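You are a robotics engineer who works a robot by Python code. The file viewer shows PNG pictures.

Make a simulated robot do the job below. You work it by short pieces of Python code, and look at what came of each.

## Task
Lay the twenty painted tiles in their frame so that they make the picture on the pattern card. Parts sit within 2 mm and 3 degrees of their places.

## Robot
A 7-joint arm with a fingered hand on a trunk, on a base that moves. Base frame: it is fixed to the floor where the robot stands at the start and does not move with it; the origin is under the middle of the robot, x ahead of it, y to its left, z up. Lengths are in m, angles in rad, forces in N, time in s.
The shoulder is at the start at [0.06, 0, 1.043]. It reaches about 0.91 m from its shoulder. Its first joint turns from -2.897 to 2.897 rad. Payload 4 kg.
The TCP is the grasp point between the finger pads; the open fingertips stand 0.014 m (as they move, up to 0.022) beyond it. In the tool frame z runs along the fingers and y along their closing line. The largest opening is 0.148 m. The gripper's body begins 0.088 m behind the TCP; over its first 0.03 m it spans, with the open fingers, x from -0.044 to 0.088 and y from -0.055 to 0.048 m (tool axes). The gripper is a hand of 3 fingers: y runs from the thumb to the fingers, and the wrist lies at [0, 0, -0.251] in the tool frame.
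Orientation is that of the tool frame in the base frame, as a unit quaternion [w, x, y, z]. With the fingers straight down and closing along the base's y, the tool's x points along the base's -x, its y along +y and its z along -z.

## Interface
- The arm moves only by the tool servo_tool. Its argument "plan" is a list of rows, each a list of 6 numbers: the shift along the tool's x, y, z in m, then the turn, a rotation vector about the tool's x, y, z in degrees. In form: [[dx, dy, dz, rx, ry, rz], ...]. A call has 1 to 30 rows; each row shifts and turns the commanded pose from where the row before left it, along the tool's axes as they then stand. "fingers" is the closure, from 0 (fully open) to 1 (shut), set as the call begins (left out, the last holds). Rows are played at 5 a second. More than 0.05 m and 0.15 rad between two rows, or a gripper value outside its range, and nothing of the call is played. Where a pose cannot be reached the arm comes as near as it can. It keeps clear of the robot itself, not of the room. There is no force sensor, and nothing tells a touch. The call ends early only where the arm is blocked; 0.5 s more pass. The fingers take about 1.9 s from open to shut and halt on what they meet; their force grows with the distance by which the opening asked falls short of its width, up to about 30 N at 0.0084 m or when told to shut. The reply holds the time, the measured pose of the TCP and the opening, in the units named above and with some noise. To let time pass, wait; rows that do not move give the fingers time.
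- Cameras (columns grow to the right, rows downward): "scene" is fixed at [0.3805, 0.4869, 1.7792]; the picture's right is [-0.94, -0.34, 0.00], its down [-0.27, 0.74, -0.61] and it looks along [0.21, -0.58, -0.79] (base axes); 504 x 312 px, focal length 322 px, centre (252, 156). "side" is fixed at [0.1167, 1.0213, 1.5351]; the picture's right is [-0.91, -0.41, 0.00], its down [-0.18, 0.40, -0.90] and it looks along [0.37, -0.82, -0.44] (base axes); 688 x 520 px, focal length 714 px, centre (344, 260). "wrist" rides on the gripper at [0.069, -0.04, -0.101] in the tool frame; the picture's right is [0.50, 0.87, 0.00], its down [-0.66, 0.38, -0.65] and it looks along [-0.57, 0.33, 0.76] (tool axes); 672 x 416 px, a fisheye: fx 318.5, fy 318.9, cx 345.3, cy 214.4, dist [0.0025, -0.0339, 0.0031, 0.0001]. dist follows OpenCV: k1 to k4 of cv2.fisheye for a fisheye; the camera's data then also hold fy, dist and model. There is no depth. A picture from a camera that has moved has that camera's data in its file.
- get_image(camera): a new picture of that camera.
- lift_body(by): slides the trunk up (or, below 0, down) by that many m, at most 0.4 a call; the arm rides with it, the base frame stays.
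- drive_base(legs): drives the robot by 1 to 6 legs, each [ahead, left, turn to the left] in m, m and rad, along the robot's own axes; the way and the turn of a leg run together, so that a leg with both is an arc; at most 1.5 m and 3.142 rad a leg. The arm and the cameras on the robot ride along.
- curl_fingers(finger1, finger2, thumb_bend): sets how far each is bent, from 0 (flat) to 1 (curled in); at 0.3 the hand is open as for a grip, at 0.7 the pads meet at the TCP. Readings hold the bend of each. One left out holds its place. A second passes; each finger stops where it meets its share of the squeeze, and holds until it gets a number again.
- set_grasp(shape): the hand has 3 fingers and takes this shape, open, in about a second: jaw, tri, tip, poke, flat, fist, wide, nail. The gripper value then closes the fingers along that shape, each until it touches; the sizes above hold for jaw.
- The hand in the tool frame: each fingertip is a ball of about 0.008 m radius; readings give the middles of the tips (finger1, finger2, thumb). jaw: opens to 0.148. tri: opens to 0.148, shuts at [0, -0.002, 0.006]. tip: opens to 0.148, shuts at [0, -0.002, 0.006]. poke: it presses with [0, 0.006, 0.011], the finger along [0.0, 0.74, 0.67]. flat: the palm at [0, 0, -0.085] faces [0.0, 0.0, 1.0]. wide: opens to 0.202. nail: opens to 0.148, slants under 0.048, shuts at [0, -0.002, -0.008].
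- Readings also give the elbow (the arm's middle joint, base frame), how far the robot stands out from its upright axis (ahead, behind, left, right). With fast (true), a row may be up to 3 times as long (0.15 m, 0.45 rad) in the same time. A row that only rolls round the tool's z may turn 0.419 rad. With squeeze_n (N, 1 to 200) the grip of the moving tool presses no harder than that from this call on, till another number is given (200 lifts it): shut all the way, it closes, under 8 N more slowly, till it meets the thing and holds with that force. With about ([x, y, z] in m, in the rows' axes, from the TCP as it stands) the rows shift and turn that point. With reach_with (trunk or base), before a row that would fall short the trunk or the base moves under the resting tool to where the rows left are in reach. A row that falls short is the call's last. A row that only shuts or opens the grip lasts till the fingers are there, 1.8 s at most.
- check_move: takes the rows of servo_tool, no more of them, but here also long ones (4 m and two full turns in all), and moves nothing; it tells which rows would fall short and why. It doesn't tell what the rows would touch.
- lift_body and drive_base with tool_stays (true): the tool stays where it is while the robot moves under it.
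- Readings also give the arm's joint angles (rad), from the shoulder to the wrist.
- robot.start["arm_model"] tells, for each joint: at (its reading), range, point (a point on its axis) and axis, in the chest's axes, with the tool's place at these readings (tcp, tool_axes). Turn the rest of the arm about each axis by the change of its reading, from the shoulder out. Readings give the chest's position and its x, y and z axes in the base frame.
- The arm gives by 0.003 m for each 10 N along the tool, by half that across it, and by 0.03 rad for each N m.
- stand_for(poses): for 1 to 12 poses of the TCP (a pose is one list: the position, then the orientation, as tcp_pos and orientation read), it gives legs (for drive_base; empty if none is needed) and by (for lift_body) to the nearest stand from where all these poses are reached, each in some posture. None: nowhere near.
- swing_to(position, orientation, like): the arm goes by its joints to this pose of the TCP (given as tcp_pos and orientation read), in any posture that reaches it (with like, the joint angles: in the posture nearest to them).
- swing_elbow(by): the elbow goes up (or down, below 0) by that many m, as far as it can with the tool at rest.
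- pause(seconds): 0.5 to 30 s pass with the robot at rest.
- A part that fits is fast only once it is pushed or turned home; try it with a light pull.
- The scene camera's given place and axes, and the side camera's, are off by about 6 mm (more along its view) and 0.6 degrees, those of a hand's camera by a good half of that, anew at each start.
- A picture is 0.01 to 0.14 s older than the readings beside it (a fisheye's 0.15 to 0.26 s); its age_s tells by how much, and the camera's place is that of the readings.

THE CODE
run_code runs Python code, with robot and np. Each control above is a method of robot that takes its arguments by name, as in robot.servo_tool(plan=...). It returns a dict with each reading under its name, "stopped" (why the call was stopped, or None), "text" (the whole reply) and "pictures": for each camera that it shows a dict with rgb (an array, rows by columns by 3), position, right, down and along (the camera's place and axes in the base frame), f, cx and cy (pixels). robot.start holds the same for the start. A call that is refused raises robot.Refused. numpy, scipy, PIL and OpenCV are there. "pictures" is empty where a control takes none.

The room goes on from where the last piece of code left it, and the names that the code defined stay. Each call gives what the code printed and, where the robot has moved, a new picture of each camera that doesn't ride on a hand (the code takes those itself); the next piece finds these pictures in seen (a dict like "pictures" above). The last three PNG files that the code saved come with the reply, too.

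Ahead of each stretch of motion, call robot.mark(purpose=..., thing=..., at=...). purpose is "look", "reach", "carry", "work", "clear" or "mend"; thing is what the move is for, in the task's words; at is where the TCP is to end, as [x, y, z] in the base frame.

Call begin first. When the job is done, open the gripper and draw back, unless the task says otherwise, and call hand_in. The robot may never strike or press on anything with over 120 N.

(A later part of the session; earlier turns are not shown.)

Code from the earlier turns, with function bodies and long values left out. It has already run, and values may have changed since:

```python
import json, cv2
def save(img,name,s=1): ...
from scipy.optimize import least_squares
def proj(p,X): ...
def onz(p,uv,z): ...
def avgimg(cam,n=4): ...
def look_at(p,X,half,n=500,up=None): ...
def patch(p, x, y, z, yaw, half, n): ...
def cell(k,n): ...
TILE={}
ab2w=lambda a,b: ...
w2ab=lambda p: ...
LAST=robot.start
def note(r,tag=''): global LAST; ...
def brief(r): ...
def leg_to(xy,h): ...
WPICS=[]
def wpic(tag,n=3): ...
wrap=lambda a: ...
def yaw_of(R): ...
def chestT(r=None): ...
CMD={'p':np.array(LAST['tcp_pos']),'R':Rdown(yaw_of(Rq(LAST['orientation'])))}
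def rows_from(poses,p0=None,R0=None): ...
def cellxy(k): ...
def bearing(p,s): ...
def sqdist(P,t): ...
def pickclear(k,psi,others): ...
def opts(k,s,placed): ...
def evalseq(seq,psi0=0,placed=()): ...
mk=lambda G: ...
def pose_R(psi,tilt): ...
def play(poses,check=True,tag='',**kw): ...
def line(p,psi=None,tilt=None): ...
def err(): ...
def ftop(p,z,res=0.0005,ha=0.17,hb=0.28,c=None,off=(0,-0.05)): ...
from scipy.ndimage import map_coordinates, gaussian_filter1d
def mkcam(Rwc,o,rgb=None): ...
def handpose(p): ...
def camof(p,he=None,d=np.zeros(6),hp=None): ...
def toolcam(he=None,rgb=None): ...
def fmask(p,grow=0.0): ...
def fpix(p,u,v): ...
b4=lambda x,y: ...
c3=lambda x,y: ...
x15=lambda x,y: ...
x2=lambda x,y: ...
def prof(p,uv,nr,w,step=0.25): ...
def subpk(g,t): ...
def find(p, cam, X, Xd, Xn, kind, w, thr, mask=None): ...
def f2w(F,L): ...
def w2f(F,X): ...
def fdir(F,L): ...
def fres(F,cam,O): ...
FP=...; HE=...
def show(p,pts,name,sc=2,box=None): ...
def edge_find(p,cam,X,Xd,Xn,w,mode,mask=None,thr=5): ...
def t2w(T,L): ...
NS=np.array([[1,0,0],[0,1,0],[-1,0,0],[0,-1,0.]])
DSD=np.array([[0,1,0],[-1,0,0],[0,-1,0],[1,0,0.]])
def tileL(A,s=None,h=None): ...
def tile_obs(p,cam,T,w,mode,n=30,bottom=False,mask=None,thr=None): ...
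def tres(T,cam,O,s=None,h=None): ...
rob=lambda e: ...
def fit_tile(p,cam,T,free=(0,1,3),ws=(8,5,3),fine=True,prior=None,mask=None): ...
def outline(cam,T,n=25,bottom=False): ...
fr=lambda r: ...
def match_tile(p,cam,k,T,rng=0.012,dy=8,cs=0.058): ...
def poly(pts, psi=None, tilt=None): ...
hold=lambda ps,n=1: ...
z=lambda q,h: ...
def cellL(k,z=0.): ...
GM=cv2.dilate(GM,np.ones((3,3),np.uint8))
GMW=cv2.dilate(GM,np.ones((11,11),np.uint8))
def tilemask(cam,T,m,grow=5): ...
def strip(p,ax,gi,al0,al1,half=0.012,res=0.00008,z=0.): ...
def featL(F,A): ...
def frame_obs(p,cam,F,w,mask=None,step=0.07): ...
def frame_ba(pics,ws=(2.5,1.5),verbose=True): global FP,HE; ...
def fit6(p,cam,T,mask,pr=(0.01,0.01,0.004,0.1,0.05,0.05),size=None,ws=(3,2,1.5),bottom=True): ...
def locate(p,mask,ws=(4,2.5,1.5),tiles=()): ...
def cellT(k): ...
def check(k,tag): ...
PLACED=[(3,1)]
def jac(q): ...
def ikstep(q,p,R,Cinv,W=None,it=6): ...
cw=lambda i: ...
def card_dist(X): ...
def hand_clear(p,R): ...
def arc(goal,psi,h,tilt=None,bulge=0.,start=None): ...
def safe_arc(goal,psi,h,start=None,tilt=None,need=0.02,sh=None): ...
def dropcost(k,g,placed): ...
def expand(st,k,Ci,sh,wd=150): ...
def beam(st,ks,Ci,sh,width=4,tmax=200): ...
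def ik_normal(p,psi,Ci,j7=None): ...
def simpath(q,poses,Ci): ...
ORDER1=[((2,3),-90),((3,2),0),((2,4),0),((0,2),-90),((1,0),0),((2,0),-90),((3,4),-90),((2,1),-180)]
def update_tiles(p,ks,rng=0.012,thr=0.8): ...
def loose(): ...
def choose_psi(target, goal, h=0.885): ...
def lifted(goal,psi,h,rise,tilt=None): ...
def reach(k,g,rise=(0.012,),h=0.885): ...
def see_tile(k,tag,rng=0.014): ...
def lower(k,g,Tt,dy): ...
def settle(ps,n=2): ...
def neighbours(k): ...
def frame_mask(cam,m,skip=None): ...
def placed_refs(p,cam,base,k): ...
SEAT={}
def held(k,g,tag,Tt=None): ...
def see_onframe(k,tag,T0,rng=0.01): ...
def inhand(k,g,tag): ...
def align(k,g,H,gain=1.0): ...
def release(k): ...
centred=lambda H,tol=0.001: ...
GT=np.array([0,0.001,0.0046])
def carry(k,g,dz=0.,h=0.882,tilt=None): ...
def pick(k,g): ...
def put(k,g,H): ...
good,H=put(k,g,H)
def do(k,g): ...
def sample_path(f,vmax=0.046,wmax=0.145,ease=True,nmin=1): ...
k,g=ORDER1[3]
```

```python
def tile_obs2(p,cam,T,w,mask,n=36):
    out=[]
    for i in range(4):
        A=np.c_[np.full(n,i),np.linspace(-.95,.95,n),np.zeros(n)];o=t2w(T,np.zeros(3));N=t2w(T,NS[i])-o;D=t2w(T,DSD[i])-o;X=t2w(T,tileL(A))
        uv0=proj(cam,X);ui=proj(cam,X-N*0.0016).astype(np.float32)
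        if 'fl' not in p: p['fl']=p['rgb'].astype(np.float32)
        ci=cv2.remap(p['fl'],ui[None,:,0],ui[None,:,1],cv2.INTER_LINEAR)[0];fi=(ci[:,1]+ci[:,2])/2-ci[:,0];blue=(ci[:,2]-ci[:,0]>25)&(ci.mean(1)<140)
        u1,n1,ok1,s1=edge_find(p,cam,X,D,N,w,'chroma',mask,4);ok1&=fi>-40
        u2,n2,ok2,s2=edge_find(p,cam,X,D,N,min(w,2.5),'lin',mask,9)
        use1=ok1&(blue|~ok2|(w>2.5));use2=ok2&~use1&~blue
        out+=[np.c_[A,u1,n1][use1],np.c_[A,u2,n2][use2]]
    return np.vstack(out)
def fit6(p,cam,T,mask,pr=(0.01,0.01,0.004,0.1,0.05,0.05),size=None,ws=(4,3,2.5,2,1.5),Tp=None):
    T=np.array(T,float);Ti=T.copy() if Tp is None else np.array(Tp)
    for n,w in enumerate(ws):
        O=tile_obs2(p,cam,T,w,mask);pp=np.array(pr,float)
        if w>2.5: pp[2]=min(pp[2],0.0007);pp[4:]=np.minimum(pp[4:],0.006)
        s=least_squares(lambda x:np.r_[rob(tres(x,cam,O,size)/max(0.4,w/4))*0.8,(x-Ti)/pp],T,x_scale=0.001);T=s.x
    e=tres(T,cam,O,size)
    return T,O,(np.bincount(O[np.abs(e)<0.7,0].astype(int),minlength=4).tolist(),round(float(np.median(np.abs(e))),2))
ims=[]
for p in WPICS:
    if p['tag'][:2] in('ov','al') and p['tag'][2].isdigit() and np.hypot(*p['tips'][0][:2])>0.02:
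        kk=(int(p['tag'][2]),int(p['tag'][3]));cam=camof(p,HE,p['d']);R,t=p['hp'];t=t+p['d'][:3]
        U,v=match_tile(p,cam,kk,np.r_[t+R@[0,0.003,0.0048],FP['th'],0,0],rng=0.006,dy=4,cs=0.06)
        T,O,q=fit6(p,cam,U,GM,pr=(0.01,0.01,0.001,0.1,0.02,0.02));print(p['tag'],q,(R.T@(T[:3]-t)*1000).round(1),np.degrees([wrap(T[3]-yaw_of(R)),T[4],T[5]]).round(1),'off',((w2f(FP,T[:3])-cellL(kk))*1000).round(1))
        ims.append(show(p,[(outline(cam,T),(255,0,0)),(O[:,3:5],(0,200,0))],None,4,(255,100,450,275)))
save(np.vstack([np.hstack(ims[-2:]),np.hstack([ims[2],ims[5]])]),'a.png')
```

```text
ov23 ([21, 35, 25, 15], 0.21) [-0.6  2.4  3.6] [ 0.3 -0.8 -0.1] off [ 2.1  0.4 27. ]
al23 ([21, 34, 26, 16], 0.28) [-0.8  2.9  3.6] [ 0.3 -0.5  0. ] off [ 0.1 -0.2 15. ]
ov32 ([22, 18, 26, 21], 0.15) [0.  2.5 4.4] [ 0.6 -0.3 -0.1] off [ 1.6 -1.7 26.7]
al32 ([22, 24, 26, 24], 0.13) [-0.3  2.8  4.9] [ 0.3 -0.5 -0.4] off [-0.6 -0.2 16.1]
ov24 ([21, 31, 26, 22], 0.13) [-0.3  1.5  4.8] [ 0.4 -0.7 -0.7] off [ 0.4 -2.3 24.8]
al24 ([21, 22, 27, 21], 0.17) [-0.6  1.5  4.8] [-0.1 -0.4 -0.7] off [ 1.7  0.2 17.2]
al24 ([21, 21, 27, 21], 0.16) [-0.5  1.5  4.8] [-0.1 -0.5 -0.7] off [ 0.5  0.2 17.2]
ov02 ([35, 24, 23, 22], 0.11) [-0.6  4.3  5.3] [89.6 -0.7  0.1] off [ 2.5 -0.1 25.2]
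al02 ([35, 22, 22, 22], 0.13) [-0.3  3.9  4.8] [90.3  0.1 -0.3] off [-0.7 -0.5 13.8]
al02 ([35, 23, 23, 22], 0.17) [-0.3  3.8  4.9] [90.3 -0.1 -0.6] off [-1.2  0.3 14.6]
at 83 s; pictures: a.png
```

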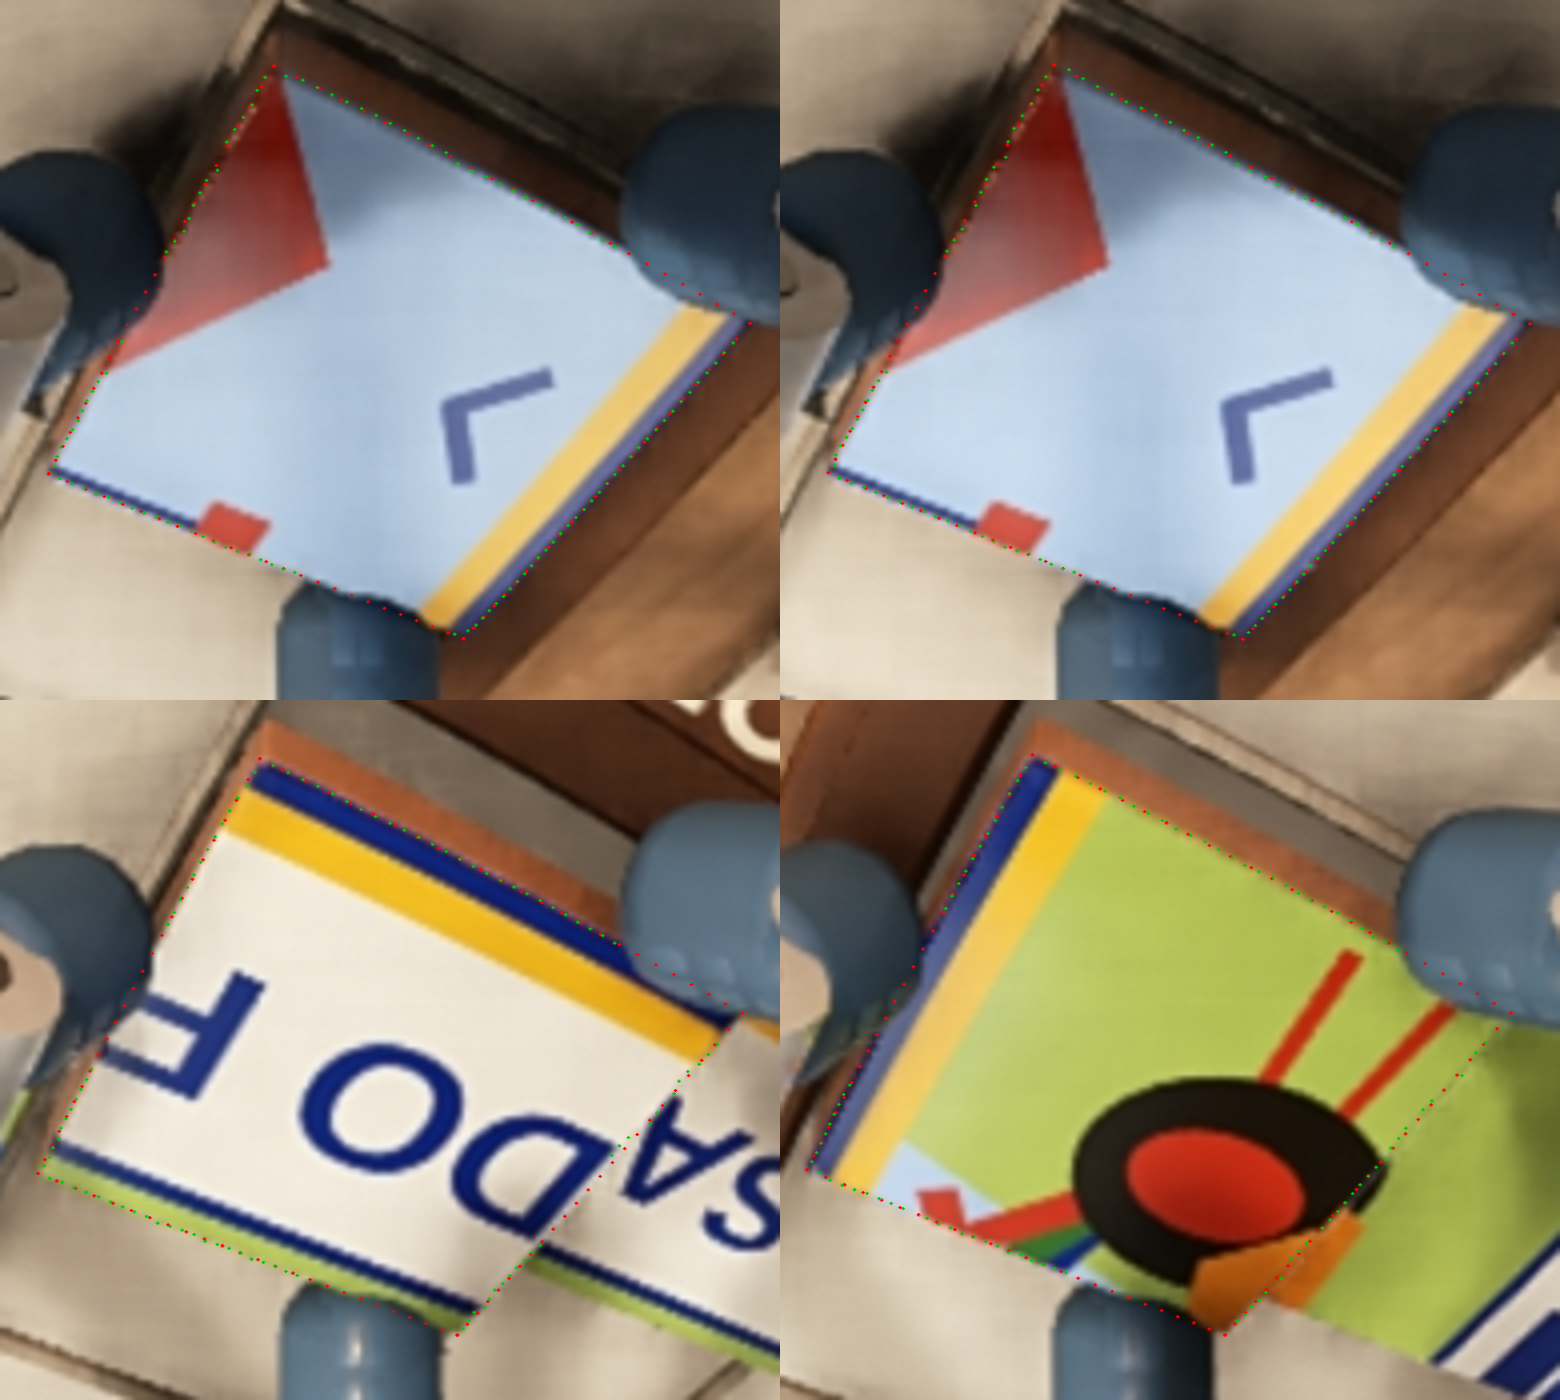

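```python
TEX={}
def line_find(p,cam,X,N,D,V,w,mask):
    uv=proj(cam,X);tg=proj(cam,X+D*1e-3)-uv;tg/=np.linalg.norm(tg,axis=1)[:,None];nr=np.stack([-tg[:,1],tg[:,0]],1)
    nr*=np.sign(((proj(cam,X+N*1e-3)-uv)*nr).sum(1))[:,None];ok=np.ones(len(X),bool)
    for o in(-3,0,3):
        q=(uv+o*nr).round().astype(int);ok&=(q[:,0]>=0)&(q[:,0]<672)&(q[:,1]>=0)&(q[:,1]<416)&(mask[q[:,1].clip(0,415),q[:,0].clip(0,671)]==0)
    t,P=prof(p,uv,nr,w+1.5);g=gaussian_filter1d((P*V[:,None,:]).sum(2),2,axis=1,order=1,mode='nearest')*4
    d,st,inn=subpk(g[:,6:-6],t[6:-6]);return uv+d[:,None]*nr,nr,ok&inn&(st>8),st
def learn_tex(k,p,cam,T):
    n=250;half=0.025;im=cv2.GaussianBlur(patch(cam,*T[:3],T[3],half,n).astype(np.float32),(0,0),1.5)
    gx=cv2.Sobel(im,cv2.CV_32F,1,0)/8;gy=cv2.Sobel(im,cv2.CV_32F,0,1)/8
    a,b,c=(gx*gx).sum(2),(gx*gy).sum(2),(gy*gy).sum(2);th=0.5*np.arctan2(2*b,a-c);mag=np.sqrt(0.5*(a+c+np.hypot(a-c,2*b)))
    ii,jj=np.nonzero(mag>6);cs,sn=np.cos(th[ii,jj]),np.sin(th[ii,jj])
    m=lambda s:map_coordinates(mag,[ii+s*sn,jj+s*cs],order=1,mode='nearest');kp=(mag[ii,jj]>=m(1))&(mag[ii,jj]>=m(-1));ii,jj,cs,sn=ii[kp],jj[kp],cs[kp],sn[kp]
    _,u=np.unique((ii//7)*1000+jj//7,return_index=True);ii,jj,cs,sn=ii[u],jj[u],cs[u],sn[u]
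    V=gx[ii,jj]*cs[:,None]+gy[ii,jj]*sn[:,None];V/=np.linalg.norm(V,axis=1)[:,None]
    s=2*half/n;L=np.c_[half-(ii+.5)*s,half-(jj+.5)*s,0*ii];N=np.c_[-sn,-cs,0*ii];D=np.c_[-N[:,1],N[:,0],0*ii];Tf=np.r_[T[:4],0,0];o=t2w(Tf,np.zeros(3))
    uv,nr,ok,st=line_find(p,cam,t2w(Tf,L),t2w(Tf,N)-o,t2w(Tf,D)-o,V,1.5,p['mask'])
    X=onz(cam,uv,T[2])-T[:3];c_,s_=np.cos(T[3]),np.sin(T[3]);L=np.c_[c_*X[:,0]+s_*X[:,1],-s_*X[:,0]+c_*X[:,1],0*ii]
    TEX[k]=(L[ok],N[ok],D[ok],V[ok])
def fit6(p,cam,T,mask,pr=(0.01,0.01,0.004,0.1,0.05,0.05),size=None,ws=(4,3,2.5,2,1.5),k=None):
    T=np.array(T,float);Ti=T.copy()
    for n,w in enumerate(ws):
        O=tile_obs2(p,cam,T,w,mask);pp=np.array(pr,float);Lk=np.zeros((0,3));uv=nr=np.zeros((0,2))
        if k in TEX and len(TEX[k][0]):
            L,N,D,V=TEX[k];o=t2w(T,np.zeros(3));uv,nr,ok,st=line_find(p,cam,t2w(T,L),t2w(T,N)-o,t2w(T,D)-o,V,w,mask);Lk,uv,nr=L[ok],uv[ok],nr[ok]
        wt=min(0.8,0.8*np.sqrt(120/max(len(Lk),1)));xr=lambda x:((proj(cam,t2w(x,Lk))-uv)*nr).sum(1)
        if w>2.5: pp[2]=min(pp[2],0.0007);pp[4:]=np.minimum(pp[4:],0.006)
        s=least_squares(lambda x:np.r_[rob(tres(x,cam,O,size)/max(0.4,w/4))*0.8,rob(xr(x)/max(0.3,w/4))*wt,(x-Ti)/pp],T,x_scale=0.001);T=s.x
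    e=tres(T,cam,O,size);e2=xr(T)
    return T,O,(np.bincount(O[np.abs(e)<0.7,0].astype(int),minlength=4).tolist(),round(float(np.median(np.abs(e))),2),int((np.abs(e2)<0.5).sum()),round(float(np.median(np.abs(e2))),2) if len(e2) else None)
for p in WPICS:
    if p['tag'][:2]=='dn' and p['tag'][2].isdigit():
        kk=(int(p['tag'][2]),int(p['tag'][3]));cam=camof(p);T,O,q=fit6(p,cam,p['T'],p['mask'],pr=(0.01,0.01,0.001,0.1,0.002,0.002));learn_tex(kk,p,cam,T);R,t=p['hp'];print(p['tag'],len(TEX[kk][0]),(R.T@(T[:3]-t)*1000).round(1))
    if p['tag'][:2] in('ov','al','re') and p['tag'][-1].isdigit() and p['tag']!='over31' and np.hypot(*p['tips'][0][:2])>0.02:
        kk=(int(p['tag'][-2]),int(p['tag'][-1]));cam=camof(p,HE,p['d']);R,t=p['hp'];t=t+p['d'][:3]
        U,v=match_tile(p,cam,kk,np.r_[t+R@[0,0.003,0.0048],FP['th'],0,0] if p['tag'][0]!='r' else cellT(kk),rng=0.006,dy=4,cs=0.06)
        T,O,q=fit6(p,cam,U,p['mask'],pr=(0.01,0.01,0.001,0.1,0.02,0.02),k=kk);print('  ',p['tag'],q,(R.T@(T[:3]-t)*1000).round(1),np.degrees([wrap(T[3]-yaw_of(R)),T[4],T[5]]).round(1),'off',((w2f(FP,T[:3])-cellL(kk))*1000).round(1))
```

```text
dn23 143 [-1.1 -0.   8.7]
   ov23 ([20, 25, 20, 14], 0.32, 126, 0.17) [-1.5  3.4  4.8] [-0.3 -1.  -1.3] off [ 3.   1.4 25.8]
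   al23 ([19, 31, 23, 14], 0.35, 127, 0.17) [-1.5  3.7  4.4] [-0.4 -0.8 -0.9] off [ 0.8  0.5 14.2]
   rel23 ([36, 12, 29, 15], 0.47, 125, 0.22) [-1.   3.7  8.7] [ 0.1 -0.3 -0.2] off [ 0.4  0.7 10.3]
dn32 324 [0.8 0.8 4.1]
   ov32 ([22, 20, 26, 22], 0.18, 290, 0.11) [0.2 2.5 4.2] [ 0.7 -0.6  0.1] off [ 1.4 -1.7 26.9]
   al32 ([21, 22, 26, 25], 0.17, 291, 0.12) [-0.1  2.8  4.6] [ 0.5 -0.8 -0.1] off [-0.9 -0.2 16.4]
   rel32 ([36, 24, 31, 34], 0.12, 314, 0.12) [-0.2  2.5 10.5] [0.9 0.  0.2] off [-0.8 -0.1 10.7]
dn24 261 [-0.3  1.4  4.8]
   ov24 ([21, 26, 25, 21], 0.13, 246, 0.11) [0.  1.4 4.4] [ 0.4 -0.7 -0.3] off [ 0.1 -2.4 25.3]
   al24 ([21, 18, 26, 21], 0.18, 244, 0.1) [-0.2  1.4  4.2] [-0.1 -0.3 -0.1] off [ 1.4  0.1 17.8]
   al24 ([21, 13, 26, 21], 0.18, 246, 0.09) [-0.2  1.4  4.2] [-0.  -0.3 -0.2] off [ 0.2  0.1 17.9]
   rel24 ([35, 32, 29, 36], 0.15, 258, 0.09) [ 0.   1.  12.2] [ 0.1 -0.2 -0.2] off [-0.1 -0.4 10.1]
dn02 129 [0.  1.3 4. ]
   ov02 ([35, 22, 15, 22], 0.16, 123, 0.07) [-0.2  3.9  4.8] [90.2 -0.3 -0.2] off [ 2.2  0.3 25.7]
   al02 ([35, 22, 22, 22], 0.15, 123, 0.09) [-0.2  3.9  4.8] [90.3  0.1 -0.1] off [-0.7 -0.4 13.8]
   al02 ([35, 21, 21, 22], 0.18, 123, 0.08) [-0.2  3.9  4.8] [90.4  0.  -0.2] off [-1.2  0.4 14.6]
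   rel02 ([34, 28, 30, 35], 0.16, 123, 0.11) [-0.2  5.   9.5] [89.9 -0.5 -0.6] off [-0.   0.4  9.7]
at 83 s; pictures: none, as the robot has not moved
```

```python
def held(k,g,tag,Tt=None):
    p=wpic(tag);p['mask']=GM;cam=camof(p);R,t=p['hp']
    T=np.r_[t+R@(np.array([0,0.003,0.0046]) if Tt is None else Tt),yaw_of(R)-np.radians(g),0,0]
    U,v=match_tile(p,cam,k,T,rng=0.006,dy=4,cs=0.06);base=tilemask(cam,U,GMW,9);p['fmask']=frame_mask(cam,base)
    cam,OF,qf=locate(p,p['fmask'],tiles=placed_refs(p,cam,base,k));U[:3]+=p['d'][:3]
    T,O,q=fit6(p,cam,U,GM,pr=(0.01,0.01,0.001,0.1,0.02,0.02),k=k);off=w2f(FP,T[:3])-cellL(k);Tt=R.T@(T[:3]-t-p['d'][:3]);dy=wrap(T[3]-FP['th'])
    print(k,'frame',qf,'tile',round(v,2),q,'\n   off mm',(off*1000).round(2),'yaw',round(np.degrees(dy),2),'tilt',np.degrees(T[4:]).round(1),'tool',(Tt*1000).round(1),'hand z',round(t[2]+p['d'][2],4),'w',LAST['width'])
    p['T']=T;im=show(p,[(outline(cam,T),(255,0,0)),(O[:,3:5],(0,200,0)),(OF[:,5:7],(0,120,255))],None,1)
    return dict(T=T,off=off,dy=dy,Tt=Tt,hz=t[2]+p['d'][2],im=im,p=p,ok=v>0.5 and sum(q[0])+q[2]>100 and LAST['width']>0.05)
def see_onframe(k,tag,T0,rng=0.01):
    p=wpic(tag);p['mask']=fmask(p,-0.001);cam=camof(p);R,t=p['hp']
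    U,v=match_tile(p,cam,k,T0,rng=rng,dy=7,cs=0.06);base=tilemask(cam,U,p['mask'],11);p['fmask']=frame_mask(cam,base,k)
    cam,OF,qf=locate(p,p['fmask'],tiles=placed_refs(p,cam,base,k));U[:3]+=p['d'][:3]
    T,O,q=fit6(p,cam,U,p['mask'],ws=(4,3,2.5,2.5,2,1.5),k=k);Tt=R.T@(T[:3]-t-p['d'][:3]);dy=wrap(T[3]-yaw_of(R));off=w2f(FP,T[:3])-cellL(k)
    print(k,'frame',qf,'tile',round(v,2),q,'\n   off mm',(off*1000).round(2),'yaw',round(np.degrees(wrap(T[3]-FP['th'])),2),'tilt',np.degrees(T[4:]).round(1),'tool',(Tt*1000).round(1),'hand z',round(t[2]+p['d'][2],4))
    p['T']=T;im=show(p,[(outline(cam,T),(255,0,0)),(O[:,3:5],(0,200,0)),(OF[:,5:7],(0,120,255))],None,2)
    return T,Tt,dy,off,im
def pick(k,g):
    ok,T,Tt,dy,p,im1=reach(k,g)
    if not ok or np.abs(Tt[:2]).max()>0.015: save(im1,'a.png',2);print('CHECK');return None
    ok,T,Tt,dy,p,im2=lower(k,g,Tt,dy);print('   tips',LAST['fingertips'])
    if not ok or np.abs(Tt[:2]-GT[:2]).max()>0.003: save(im2,'a.png',2);print('CHECK');return None
    learn_tex(k,p,camof(p),T)
    return Tt,im2
def put(k,g,H):
    if not H['ok'] or np.abs(H['off'][:2]).max()>0.008: save(H['im'],'a.png',2);print('CHECK');return False,H
    H=align(k,g,H);tol=0.0009 if dropcost(k,g,set(PLACED))==1 else 0.0012
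    if H['ok'] and not centred(H,tol) and np.abs(H['off'][:2]).max()<0.003: H=align(k,g,H,0.8)
    if not centred(H,0.0012): save(H['im'],'a.png',2);print('CHECK');return False,H
    good,im=release(k);save(im,'a.png')
    if good: T=WPICS[-1]['T'];SEAT[k]=np.r_[0.5*(T[:2]+cellT(k)[:2]),cellT(k)[2],0.5*(wrap(T[3]-FP['th']))+FP['th'],0,0]
    return good,H
del TEX[(2,3)]
k,g=ORDER1[4];print(do(k,g))
```

```text
meas-cmd mm [-0.2 -0.7  1.1] deg [-0.29 -0.19  0.14] chest z 1.1506 j [-0.271, 0.944, 0.389, 1.545, -0.476, 0.747, 0.902]
(1, 0) tree crown match 0.89 ([33, 36, 28, 36], 0.27, 0, None) moved [ 0.8 -1.1] z 0.8306 tool [ 0.2  0.9 24.9] yaw 0.18
  meas-cmd mm [-0.2 -0.3  0.4] deg [-0.28 -0.19 -0.03] chest z 1.1507 j [-0.284, 0.984, 0.372, 1.534, -0.485, 0.716, 0.909]
(1, 0) tree crown match 0.89 ([27, 36, 32, 31], 0.23, 0, None) moved [-1.2  0.2] z 0.8302 tool [-0.7  0.6  4.8] yaw 0.46
   tips [[0.0432, 0.0251, 0.0062], [-0.043, 0.0249, 0.0058], [-0.001, -0.0508, 0.0062]]
  meas-cmd mm [-0.9  0.2  0.6] deg [0.02 0.11 0.05] chest z 1.1503 j [0.679, 0.89, 0.737, 1.916, -0.918, 0.717, -0.944]
(1, 0) frame (135, 0.1, [0.9, -0.4, -0.7, -0.1, -0.4, -0.8]) tile 0.95 ([22, 34, 25, 18], 0.15, 297, 0.24) 
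   off mm [ 1.46 -2.28 26.41] yaw 0.47 tilt [-0.4  0.7] tool [0.3 1.2 3.8] hand z 0.8605 w 0.0571
  meas-cmd mm [1.1 0.7 0.2] deg [-0.09  0.13 -0.04] chest z 1.1503 j [0.66, 0.906, 0.712, 1.92, -0.935, 0.693, -0.915]
(1, 0) frame (117, 0.08, [-0.0, -0.6, -0.5, 0.1, -1.0, -1.2]) tile 0.95 ([22, 35, 22, 17], 0.13, 296, 0.22) 
   off mm [-0.15  0.53 14.96] yaw -0.57 tilt [-0.5  0.7] tool [0.1 1.5 3.9] hand z 0.8491 w 0.0571
(1, 0) frame (118, 0.1, [-0.0, -0.7, 0.1, -0.1, -0.7, -1.3]) tile 0.95 ([35, 33, 25, 27], 0.19, 326, 0.18) 
   off mm [ 0.07  0.16 10.15] yaw 0.21 tilt [-0.2 -0. ] tool [-0.   1.3  9.6] hand z 0.8501
   t 95.0 SEATED
True
at 95 s; pictures: scene, side, b.png, a.png
```

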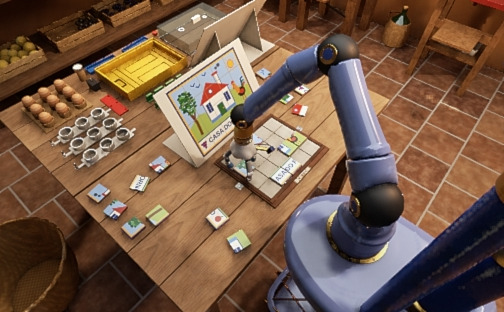

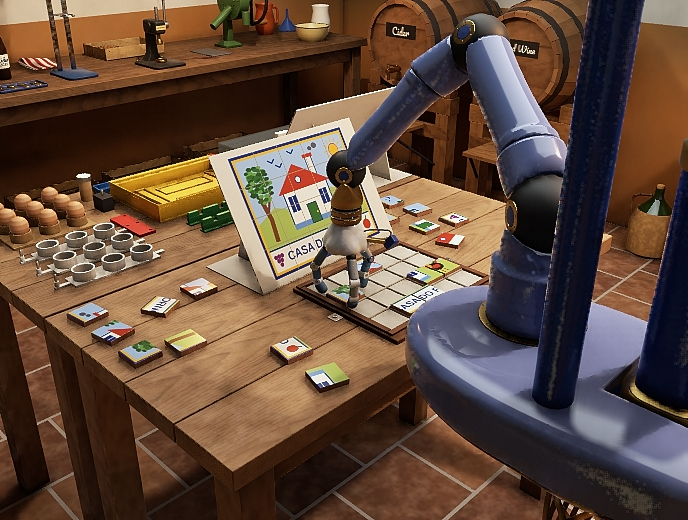

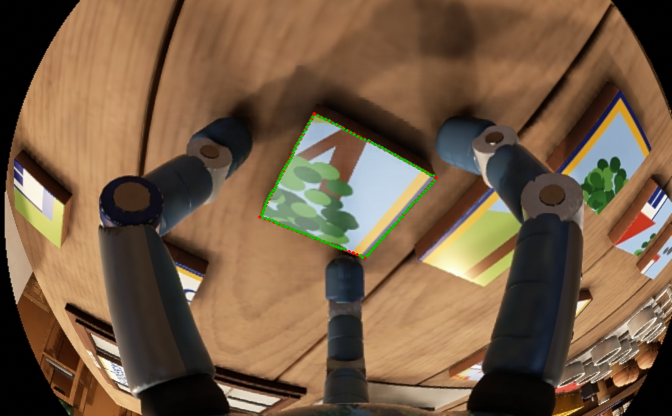

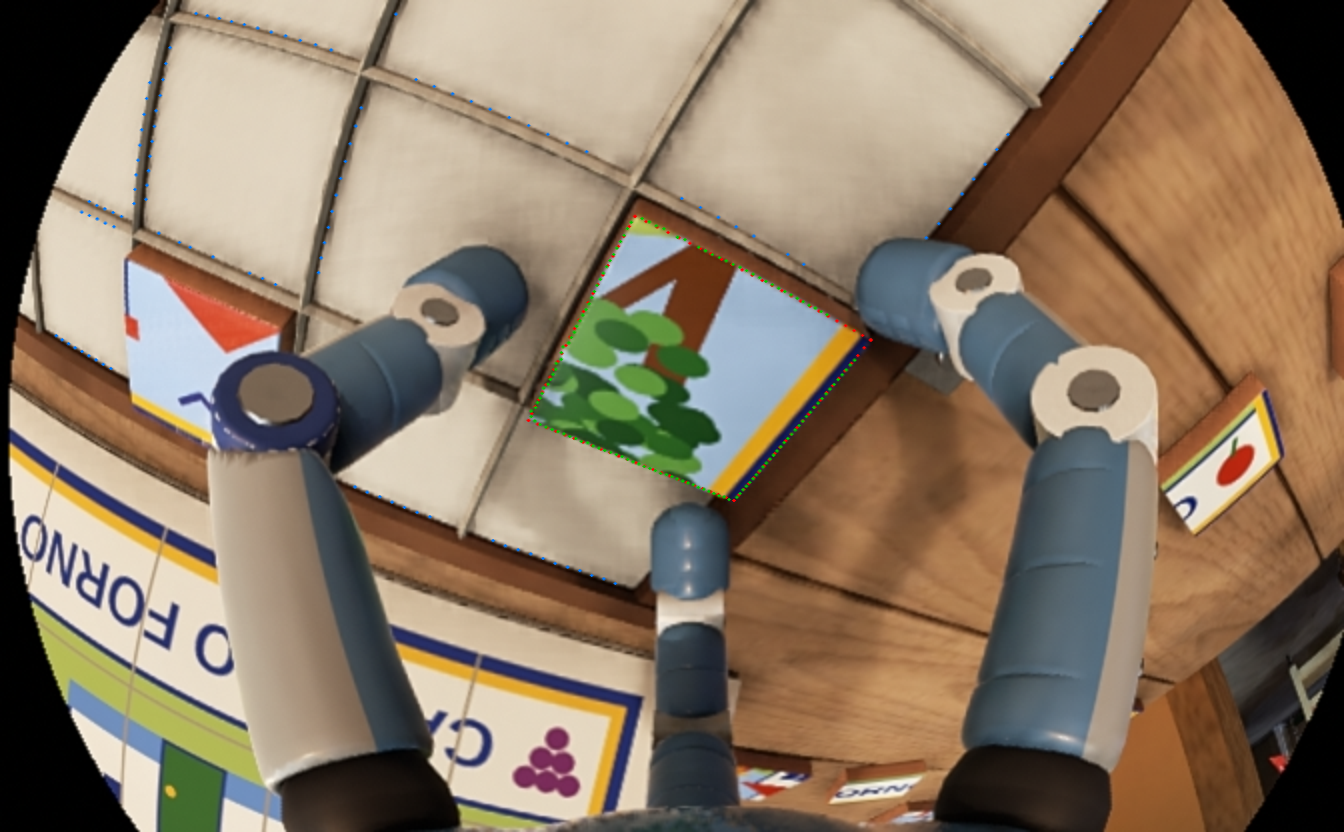

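```python
k,g=ORDER1[5];good=do(k,g);print(good)
if good:
    import shutil;shutil.copy('a.png','c.png')
    k,g=ORDER1[6];good=do(k,g);print(good)
```

```text
meas-cmd mm [-1.7  0.7  0.3] deg [0.05 0.22 0.1 ] chest z 1.1518 j [-0.119, 1.237, 0.747, 1.103, -0.813, 1.082, -0.625]
(2, 0) tree trunk match 0.94 ([35, 36, 34, 36], 0.1, 0, None) moved [-2.   0.4] z 0.8314 tool [ 0.4 -0.4 23.6] yaw 91.63
  meas-cmd mm [-1.2 -0.4 -1.7] deg [ 0.07  0.34 -0.11] chest z 1.1518 j [-0.124, 1.271, 0.735, 1.096, -0.826, 1.056, -0.651]
(2, 0) tree trunk match 0.95 ([35, 36, 36, 36], 0.1, 0, None) moved [ 0.1 -0.4] z 0.8304 tool [0.9 1.3 4.5] yaw 90.13
   tips [[0.0432, 0.0244, 0.0054], [-0.0439, 0.025, 0.0055], [0.0001, -0.0499, 0.0055]]
  meas-cmd mm [ 0.7 -1.5  1.3] deg [0.   0.   0.22] chest z 1.1507 j [0.442, 0.66, 0.375, 2.162, -0.59, 0.415, 0.414]
(2, 0) frame (160, 0.1, [-0.9, 1.4, -0.0, 0.1, -0.6, -1.9]) tile 0.76 ([33, 26, 21, 21], 0.17, 167, 0.07) 
   off mm [-1.18 -1.76 26.68] yaw 0.69 tilt [-0.7  0.4] tool [-0.9  1.9  4.6] hand z 0.8616 w 0.0568
  meas-cmd mm [-1.3 -0.9  0.5] deg [-0.03 -0.16  0.24] chest z 1.1507 j [0.414, 0.684, 0.349, 2.155, -0.6, 0.393, 0.438]
(2, 0) frame (158, 0.09, [-0.0, 0.6, 0.3, 0.3, 1.3, 1.8]) tile 0.78 ([29, 27, 21, 22], 0.23, 167, 0.07) 
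   off mm [-0.11  0.06 16.67] yaw 0.51 tilt [-0.5  0.7] tool [-0.8  1.9  4.6] hand z 0.8515 w 0.0571
(2, 0) frame (162, 0.11, [0.1, 0.6, 0.3, 0.2, 0.9, 1.6]) tile 0.8 ([33, 29, 34, 35], 0.16, 170, 0.07) 
   off mm [-0.1   0.55 10.45] yaw -0.08 tilt [0.1 0. ] tool [-0.4  1.8 11.1] hand z 0.8518
   t 106.8 SEATED
True
  meas-cmd mm [0.4 0.6 1.1] deg [0.05 0.22 0.18] chest z 1.1507 j [-0.407, 0.686, -0.009, 2.04, 0.016, 0.415, 2.075]
(3, 4) apple match 0.86 ([35, 34, 36, 36], 0.11, 0, None) moved [ 0.9 -1. ] z 0.8309 tool [ 0.8  1.2 24.9] yaw 89.79
  meas-cmd mm [-0.5 -0.8  1.3] deg [-0.11  0.03  0.5 ] chest z 1.1507 j [-0.405, 0.74, -0.01, 2.03, 0.021, 0.372, 2.068]
(3, 4) apple match 0.83 ([35, 35, 36, 30], 0.13, 0, None) moved [-0.9 -0.7] z 0.8313 tool [-0.4  0.5  4.7] yaw 89.6
   tips [[0.0427, 0.0253, 0.0053], [-0.0433, 0.025, 0.0063], [-0.0009, -0.0495, 0.0056]]
  meas-cmd mm [-0.5 -0.4  0.1] deg [ 0.03  0.16 -0.03] chest z 1.1509 j [1.112, 0.756, 0.457, 1.984, -0.625, 0.546, -0.209]
(3, 4) frame (102, 0.05, [0.1, -0.7, -0.1, 0.5, -0.4, 1.2]) tile 0.88 ([15, 23, 20, 21], 0.23, 242, 0.11) 
   off mm [ 1.62 -1.02 25.29] yaw -0.14 tilt [0.8 0.5] tool [-0.   3.5  4.8] hand z 0.8603 w 0.055
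  meas-cmd mm [ 1.5 -1.3 -0.1] deg [ 0.    0.   -0.18] chest z 1.1509 j [1.1, 0.771, 0.44, 1.988, -0.637, 0.525, -0.197]
(3, 4) frame (74, 0.05, [-0.7, -0.6, -0.3, 0.4, -0.3, -0.6]) tile 0.89 ([8, 23, 20, 21], 0.26, 241, 0.11) 
   off mm [ 1.03 -0.2  17.22] yaw -0.23 tilt [0.7 0.5] tool [-0.   3.5  4.7] hand z 0.8522 w 0.055
(3, 4) frame (61, 0.07, [-0.3, -0.4, -0.4, 0.1, 0.3, 0.1]) tile 0.86 ([14, 27, 30, 36], 0.23, 246, 0.17) 
   off mm [ 2.09 -0.39 11.58] yaw -0.46 tilt [-2.  -3.8] tool [-0.1  4.6  9.9] hand z 0.8518
   t 119.1 NOT SEATED
False
at 119 s; pictures: scene, side, c.png, b.png, a.png
```

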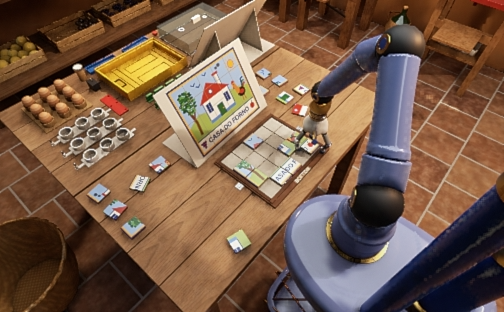

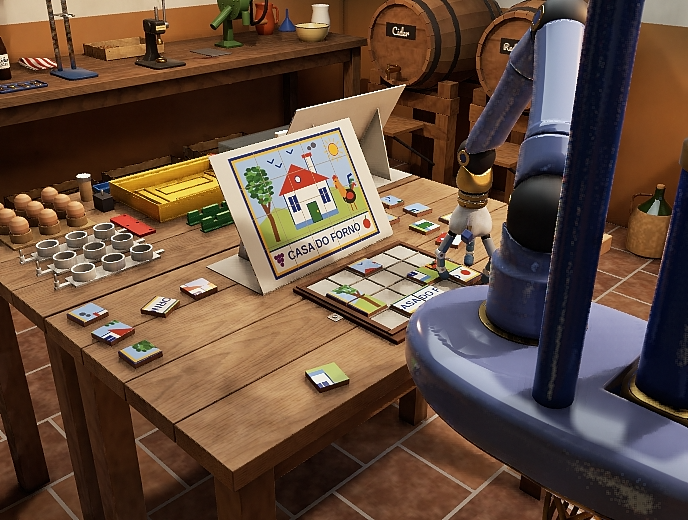

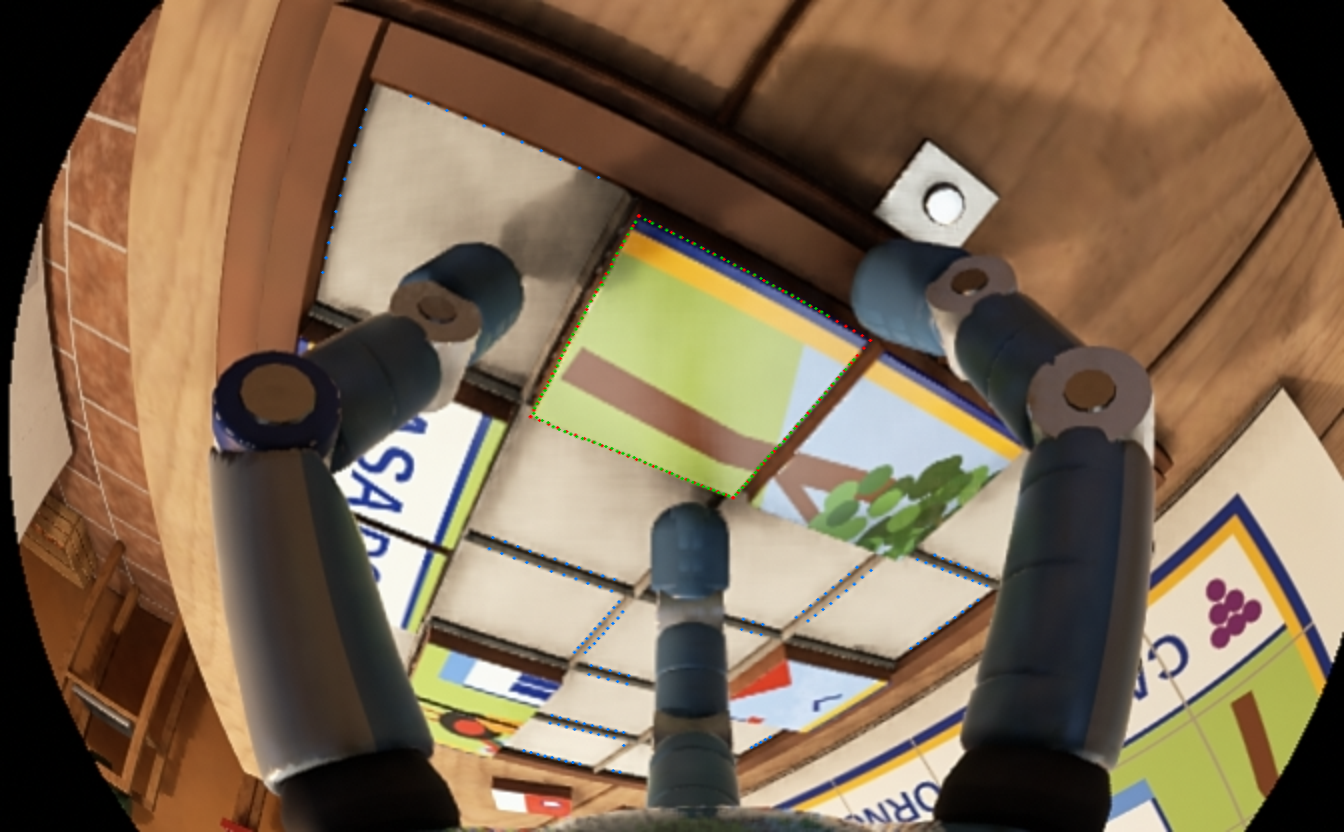

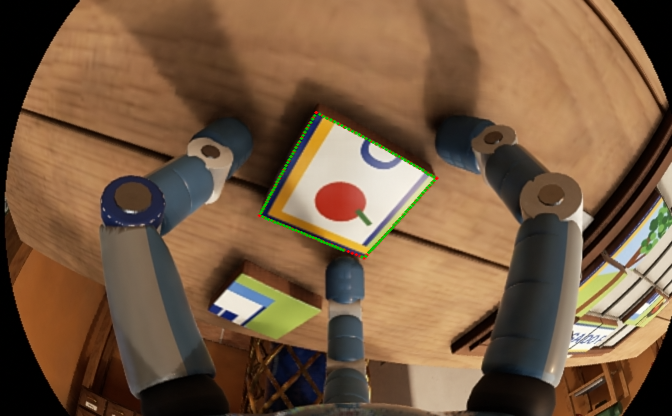

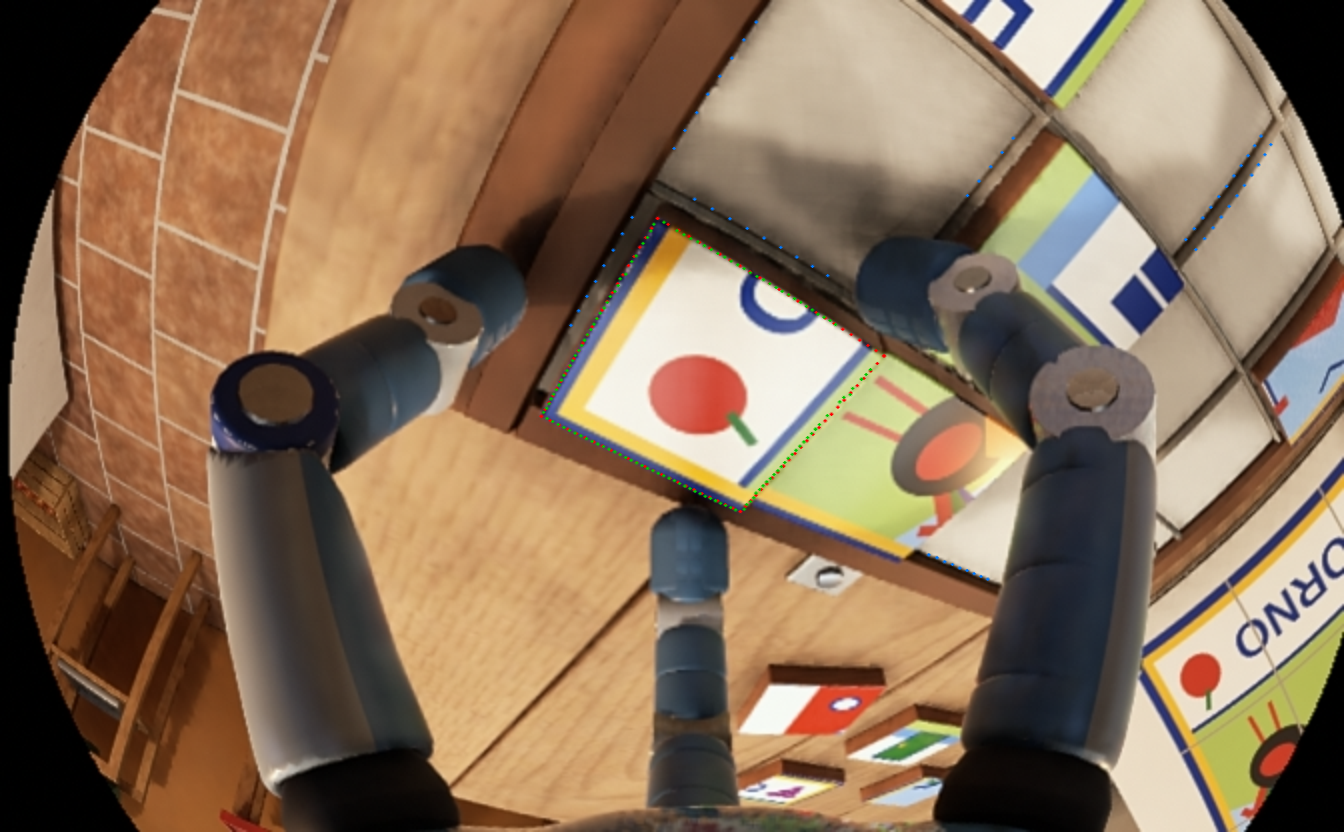

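```python
k=(3,4);c=(CMD['p'].copy(),CMD['psi'],CMD['tilt'].copy())
d=fdir(FP,[-0.0018,0.0002,0]);c2=(c[0]+d,c[1],c[2])
robot.mark(purpose='mend',thing='apple tile',at=[float(v) for v in c2[0]])
play([c,c2,c2,c2],fingers=fr(0.0395),squeeze_n=8);err();print(LAST['fingertips'],LAST['time_s'])
T,Tt,dy,off,im=see_onframe(k,'mend34',WPICS[-1]['T']*[1,1,1,1,0,0],0.005);save(im,'a.png')
```

```text
meas-cmd mm [ 1.2 -0.9  0. ] deg [0.   0.   0.24] chest z 1.1509 j [1.103, 0.77, 0.44, 1.993, -0.641, 0.52, -0.204]
[[0.033, 0.0205, 0.0061], [-0.0353, 0.0203, 0.0059], [0.0002, -0.0391, 0.0059]] 120.5
(3, 4) frame (53, 0.07, [0.1, -0.4, -0.2, 0.6, 0.4, 0.1]) tile 0.89 ([27, 23, 25, 28], 0.11, 230, 0.11) 
   off mm [-0.36 -0.05 10.  ] yaw 0.19 tilt [0.2 0.3] tool [-0.   4.2 11.4] hand z 0.8517
at 121 s; pictures: scene, side, a.png
```

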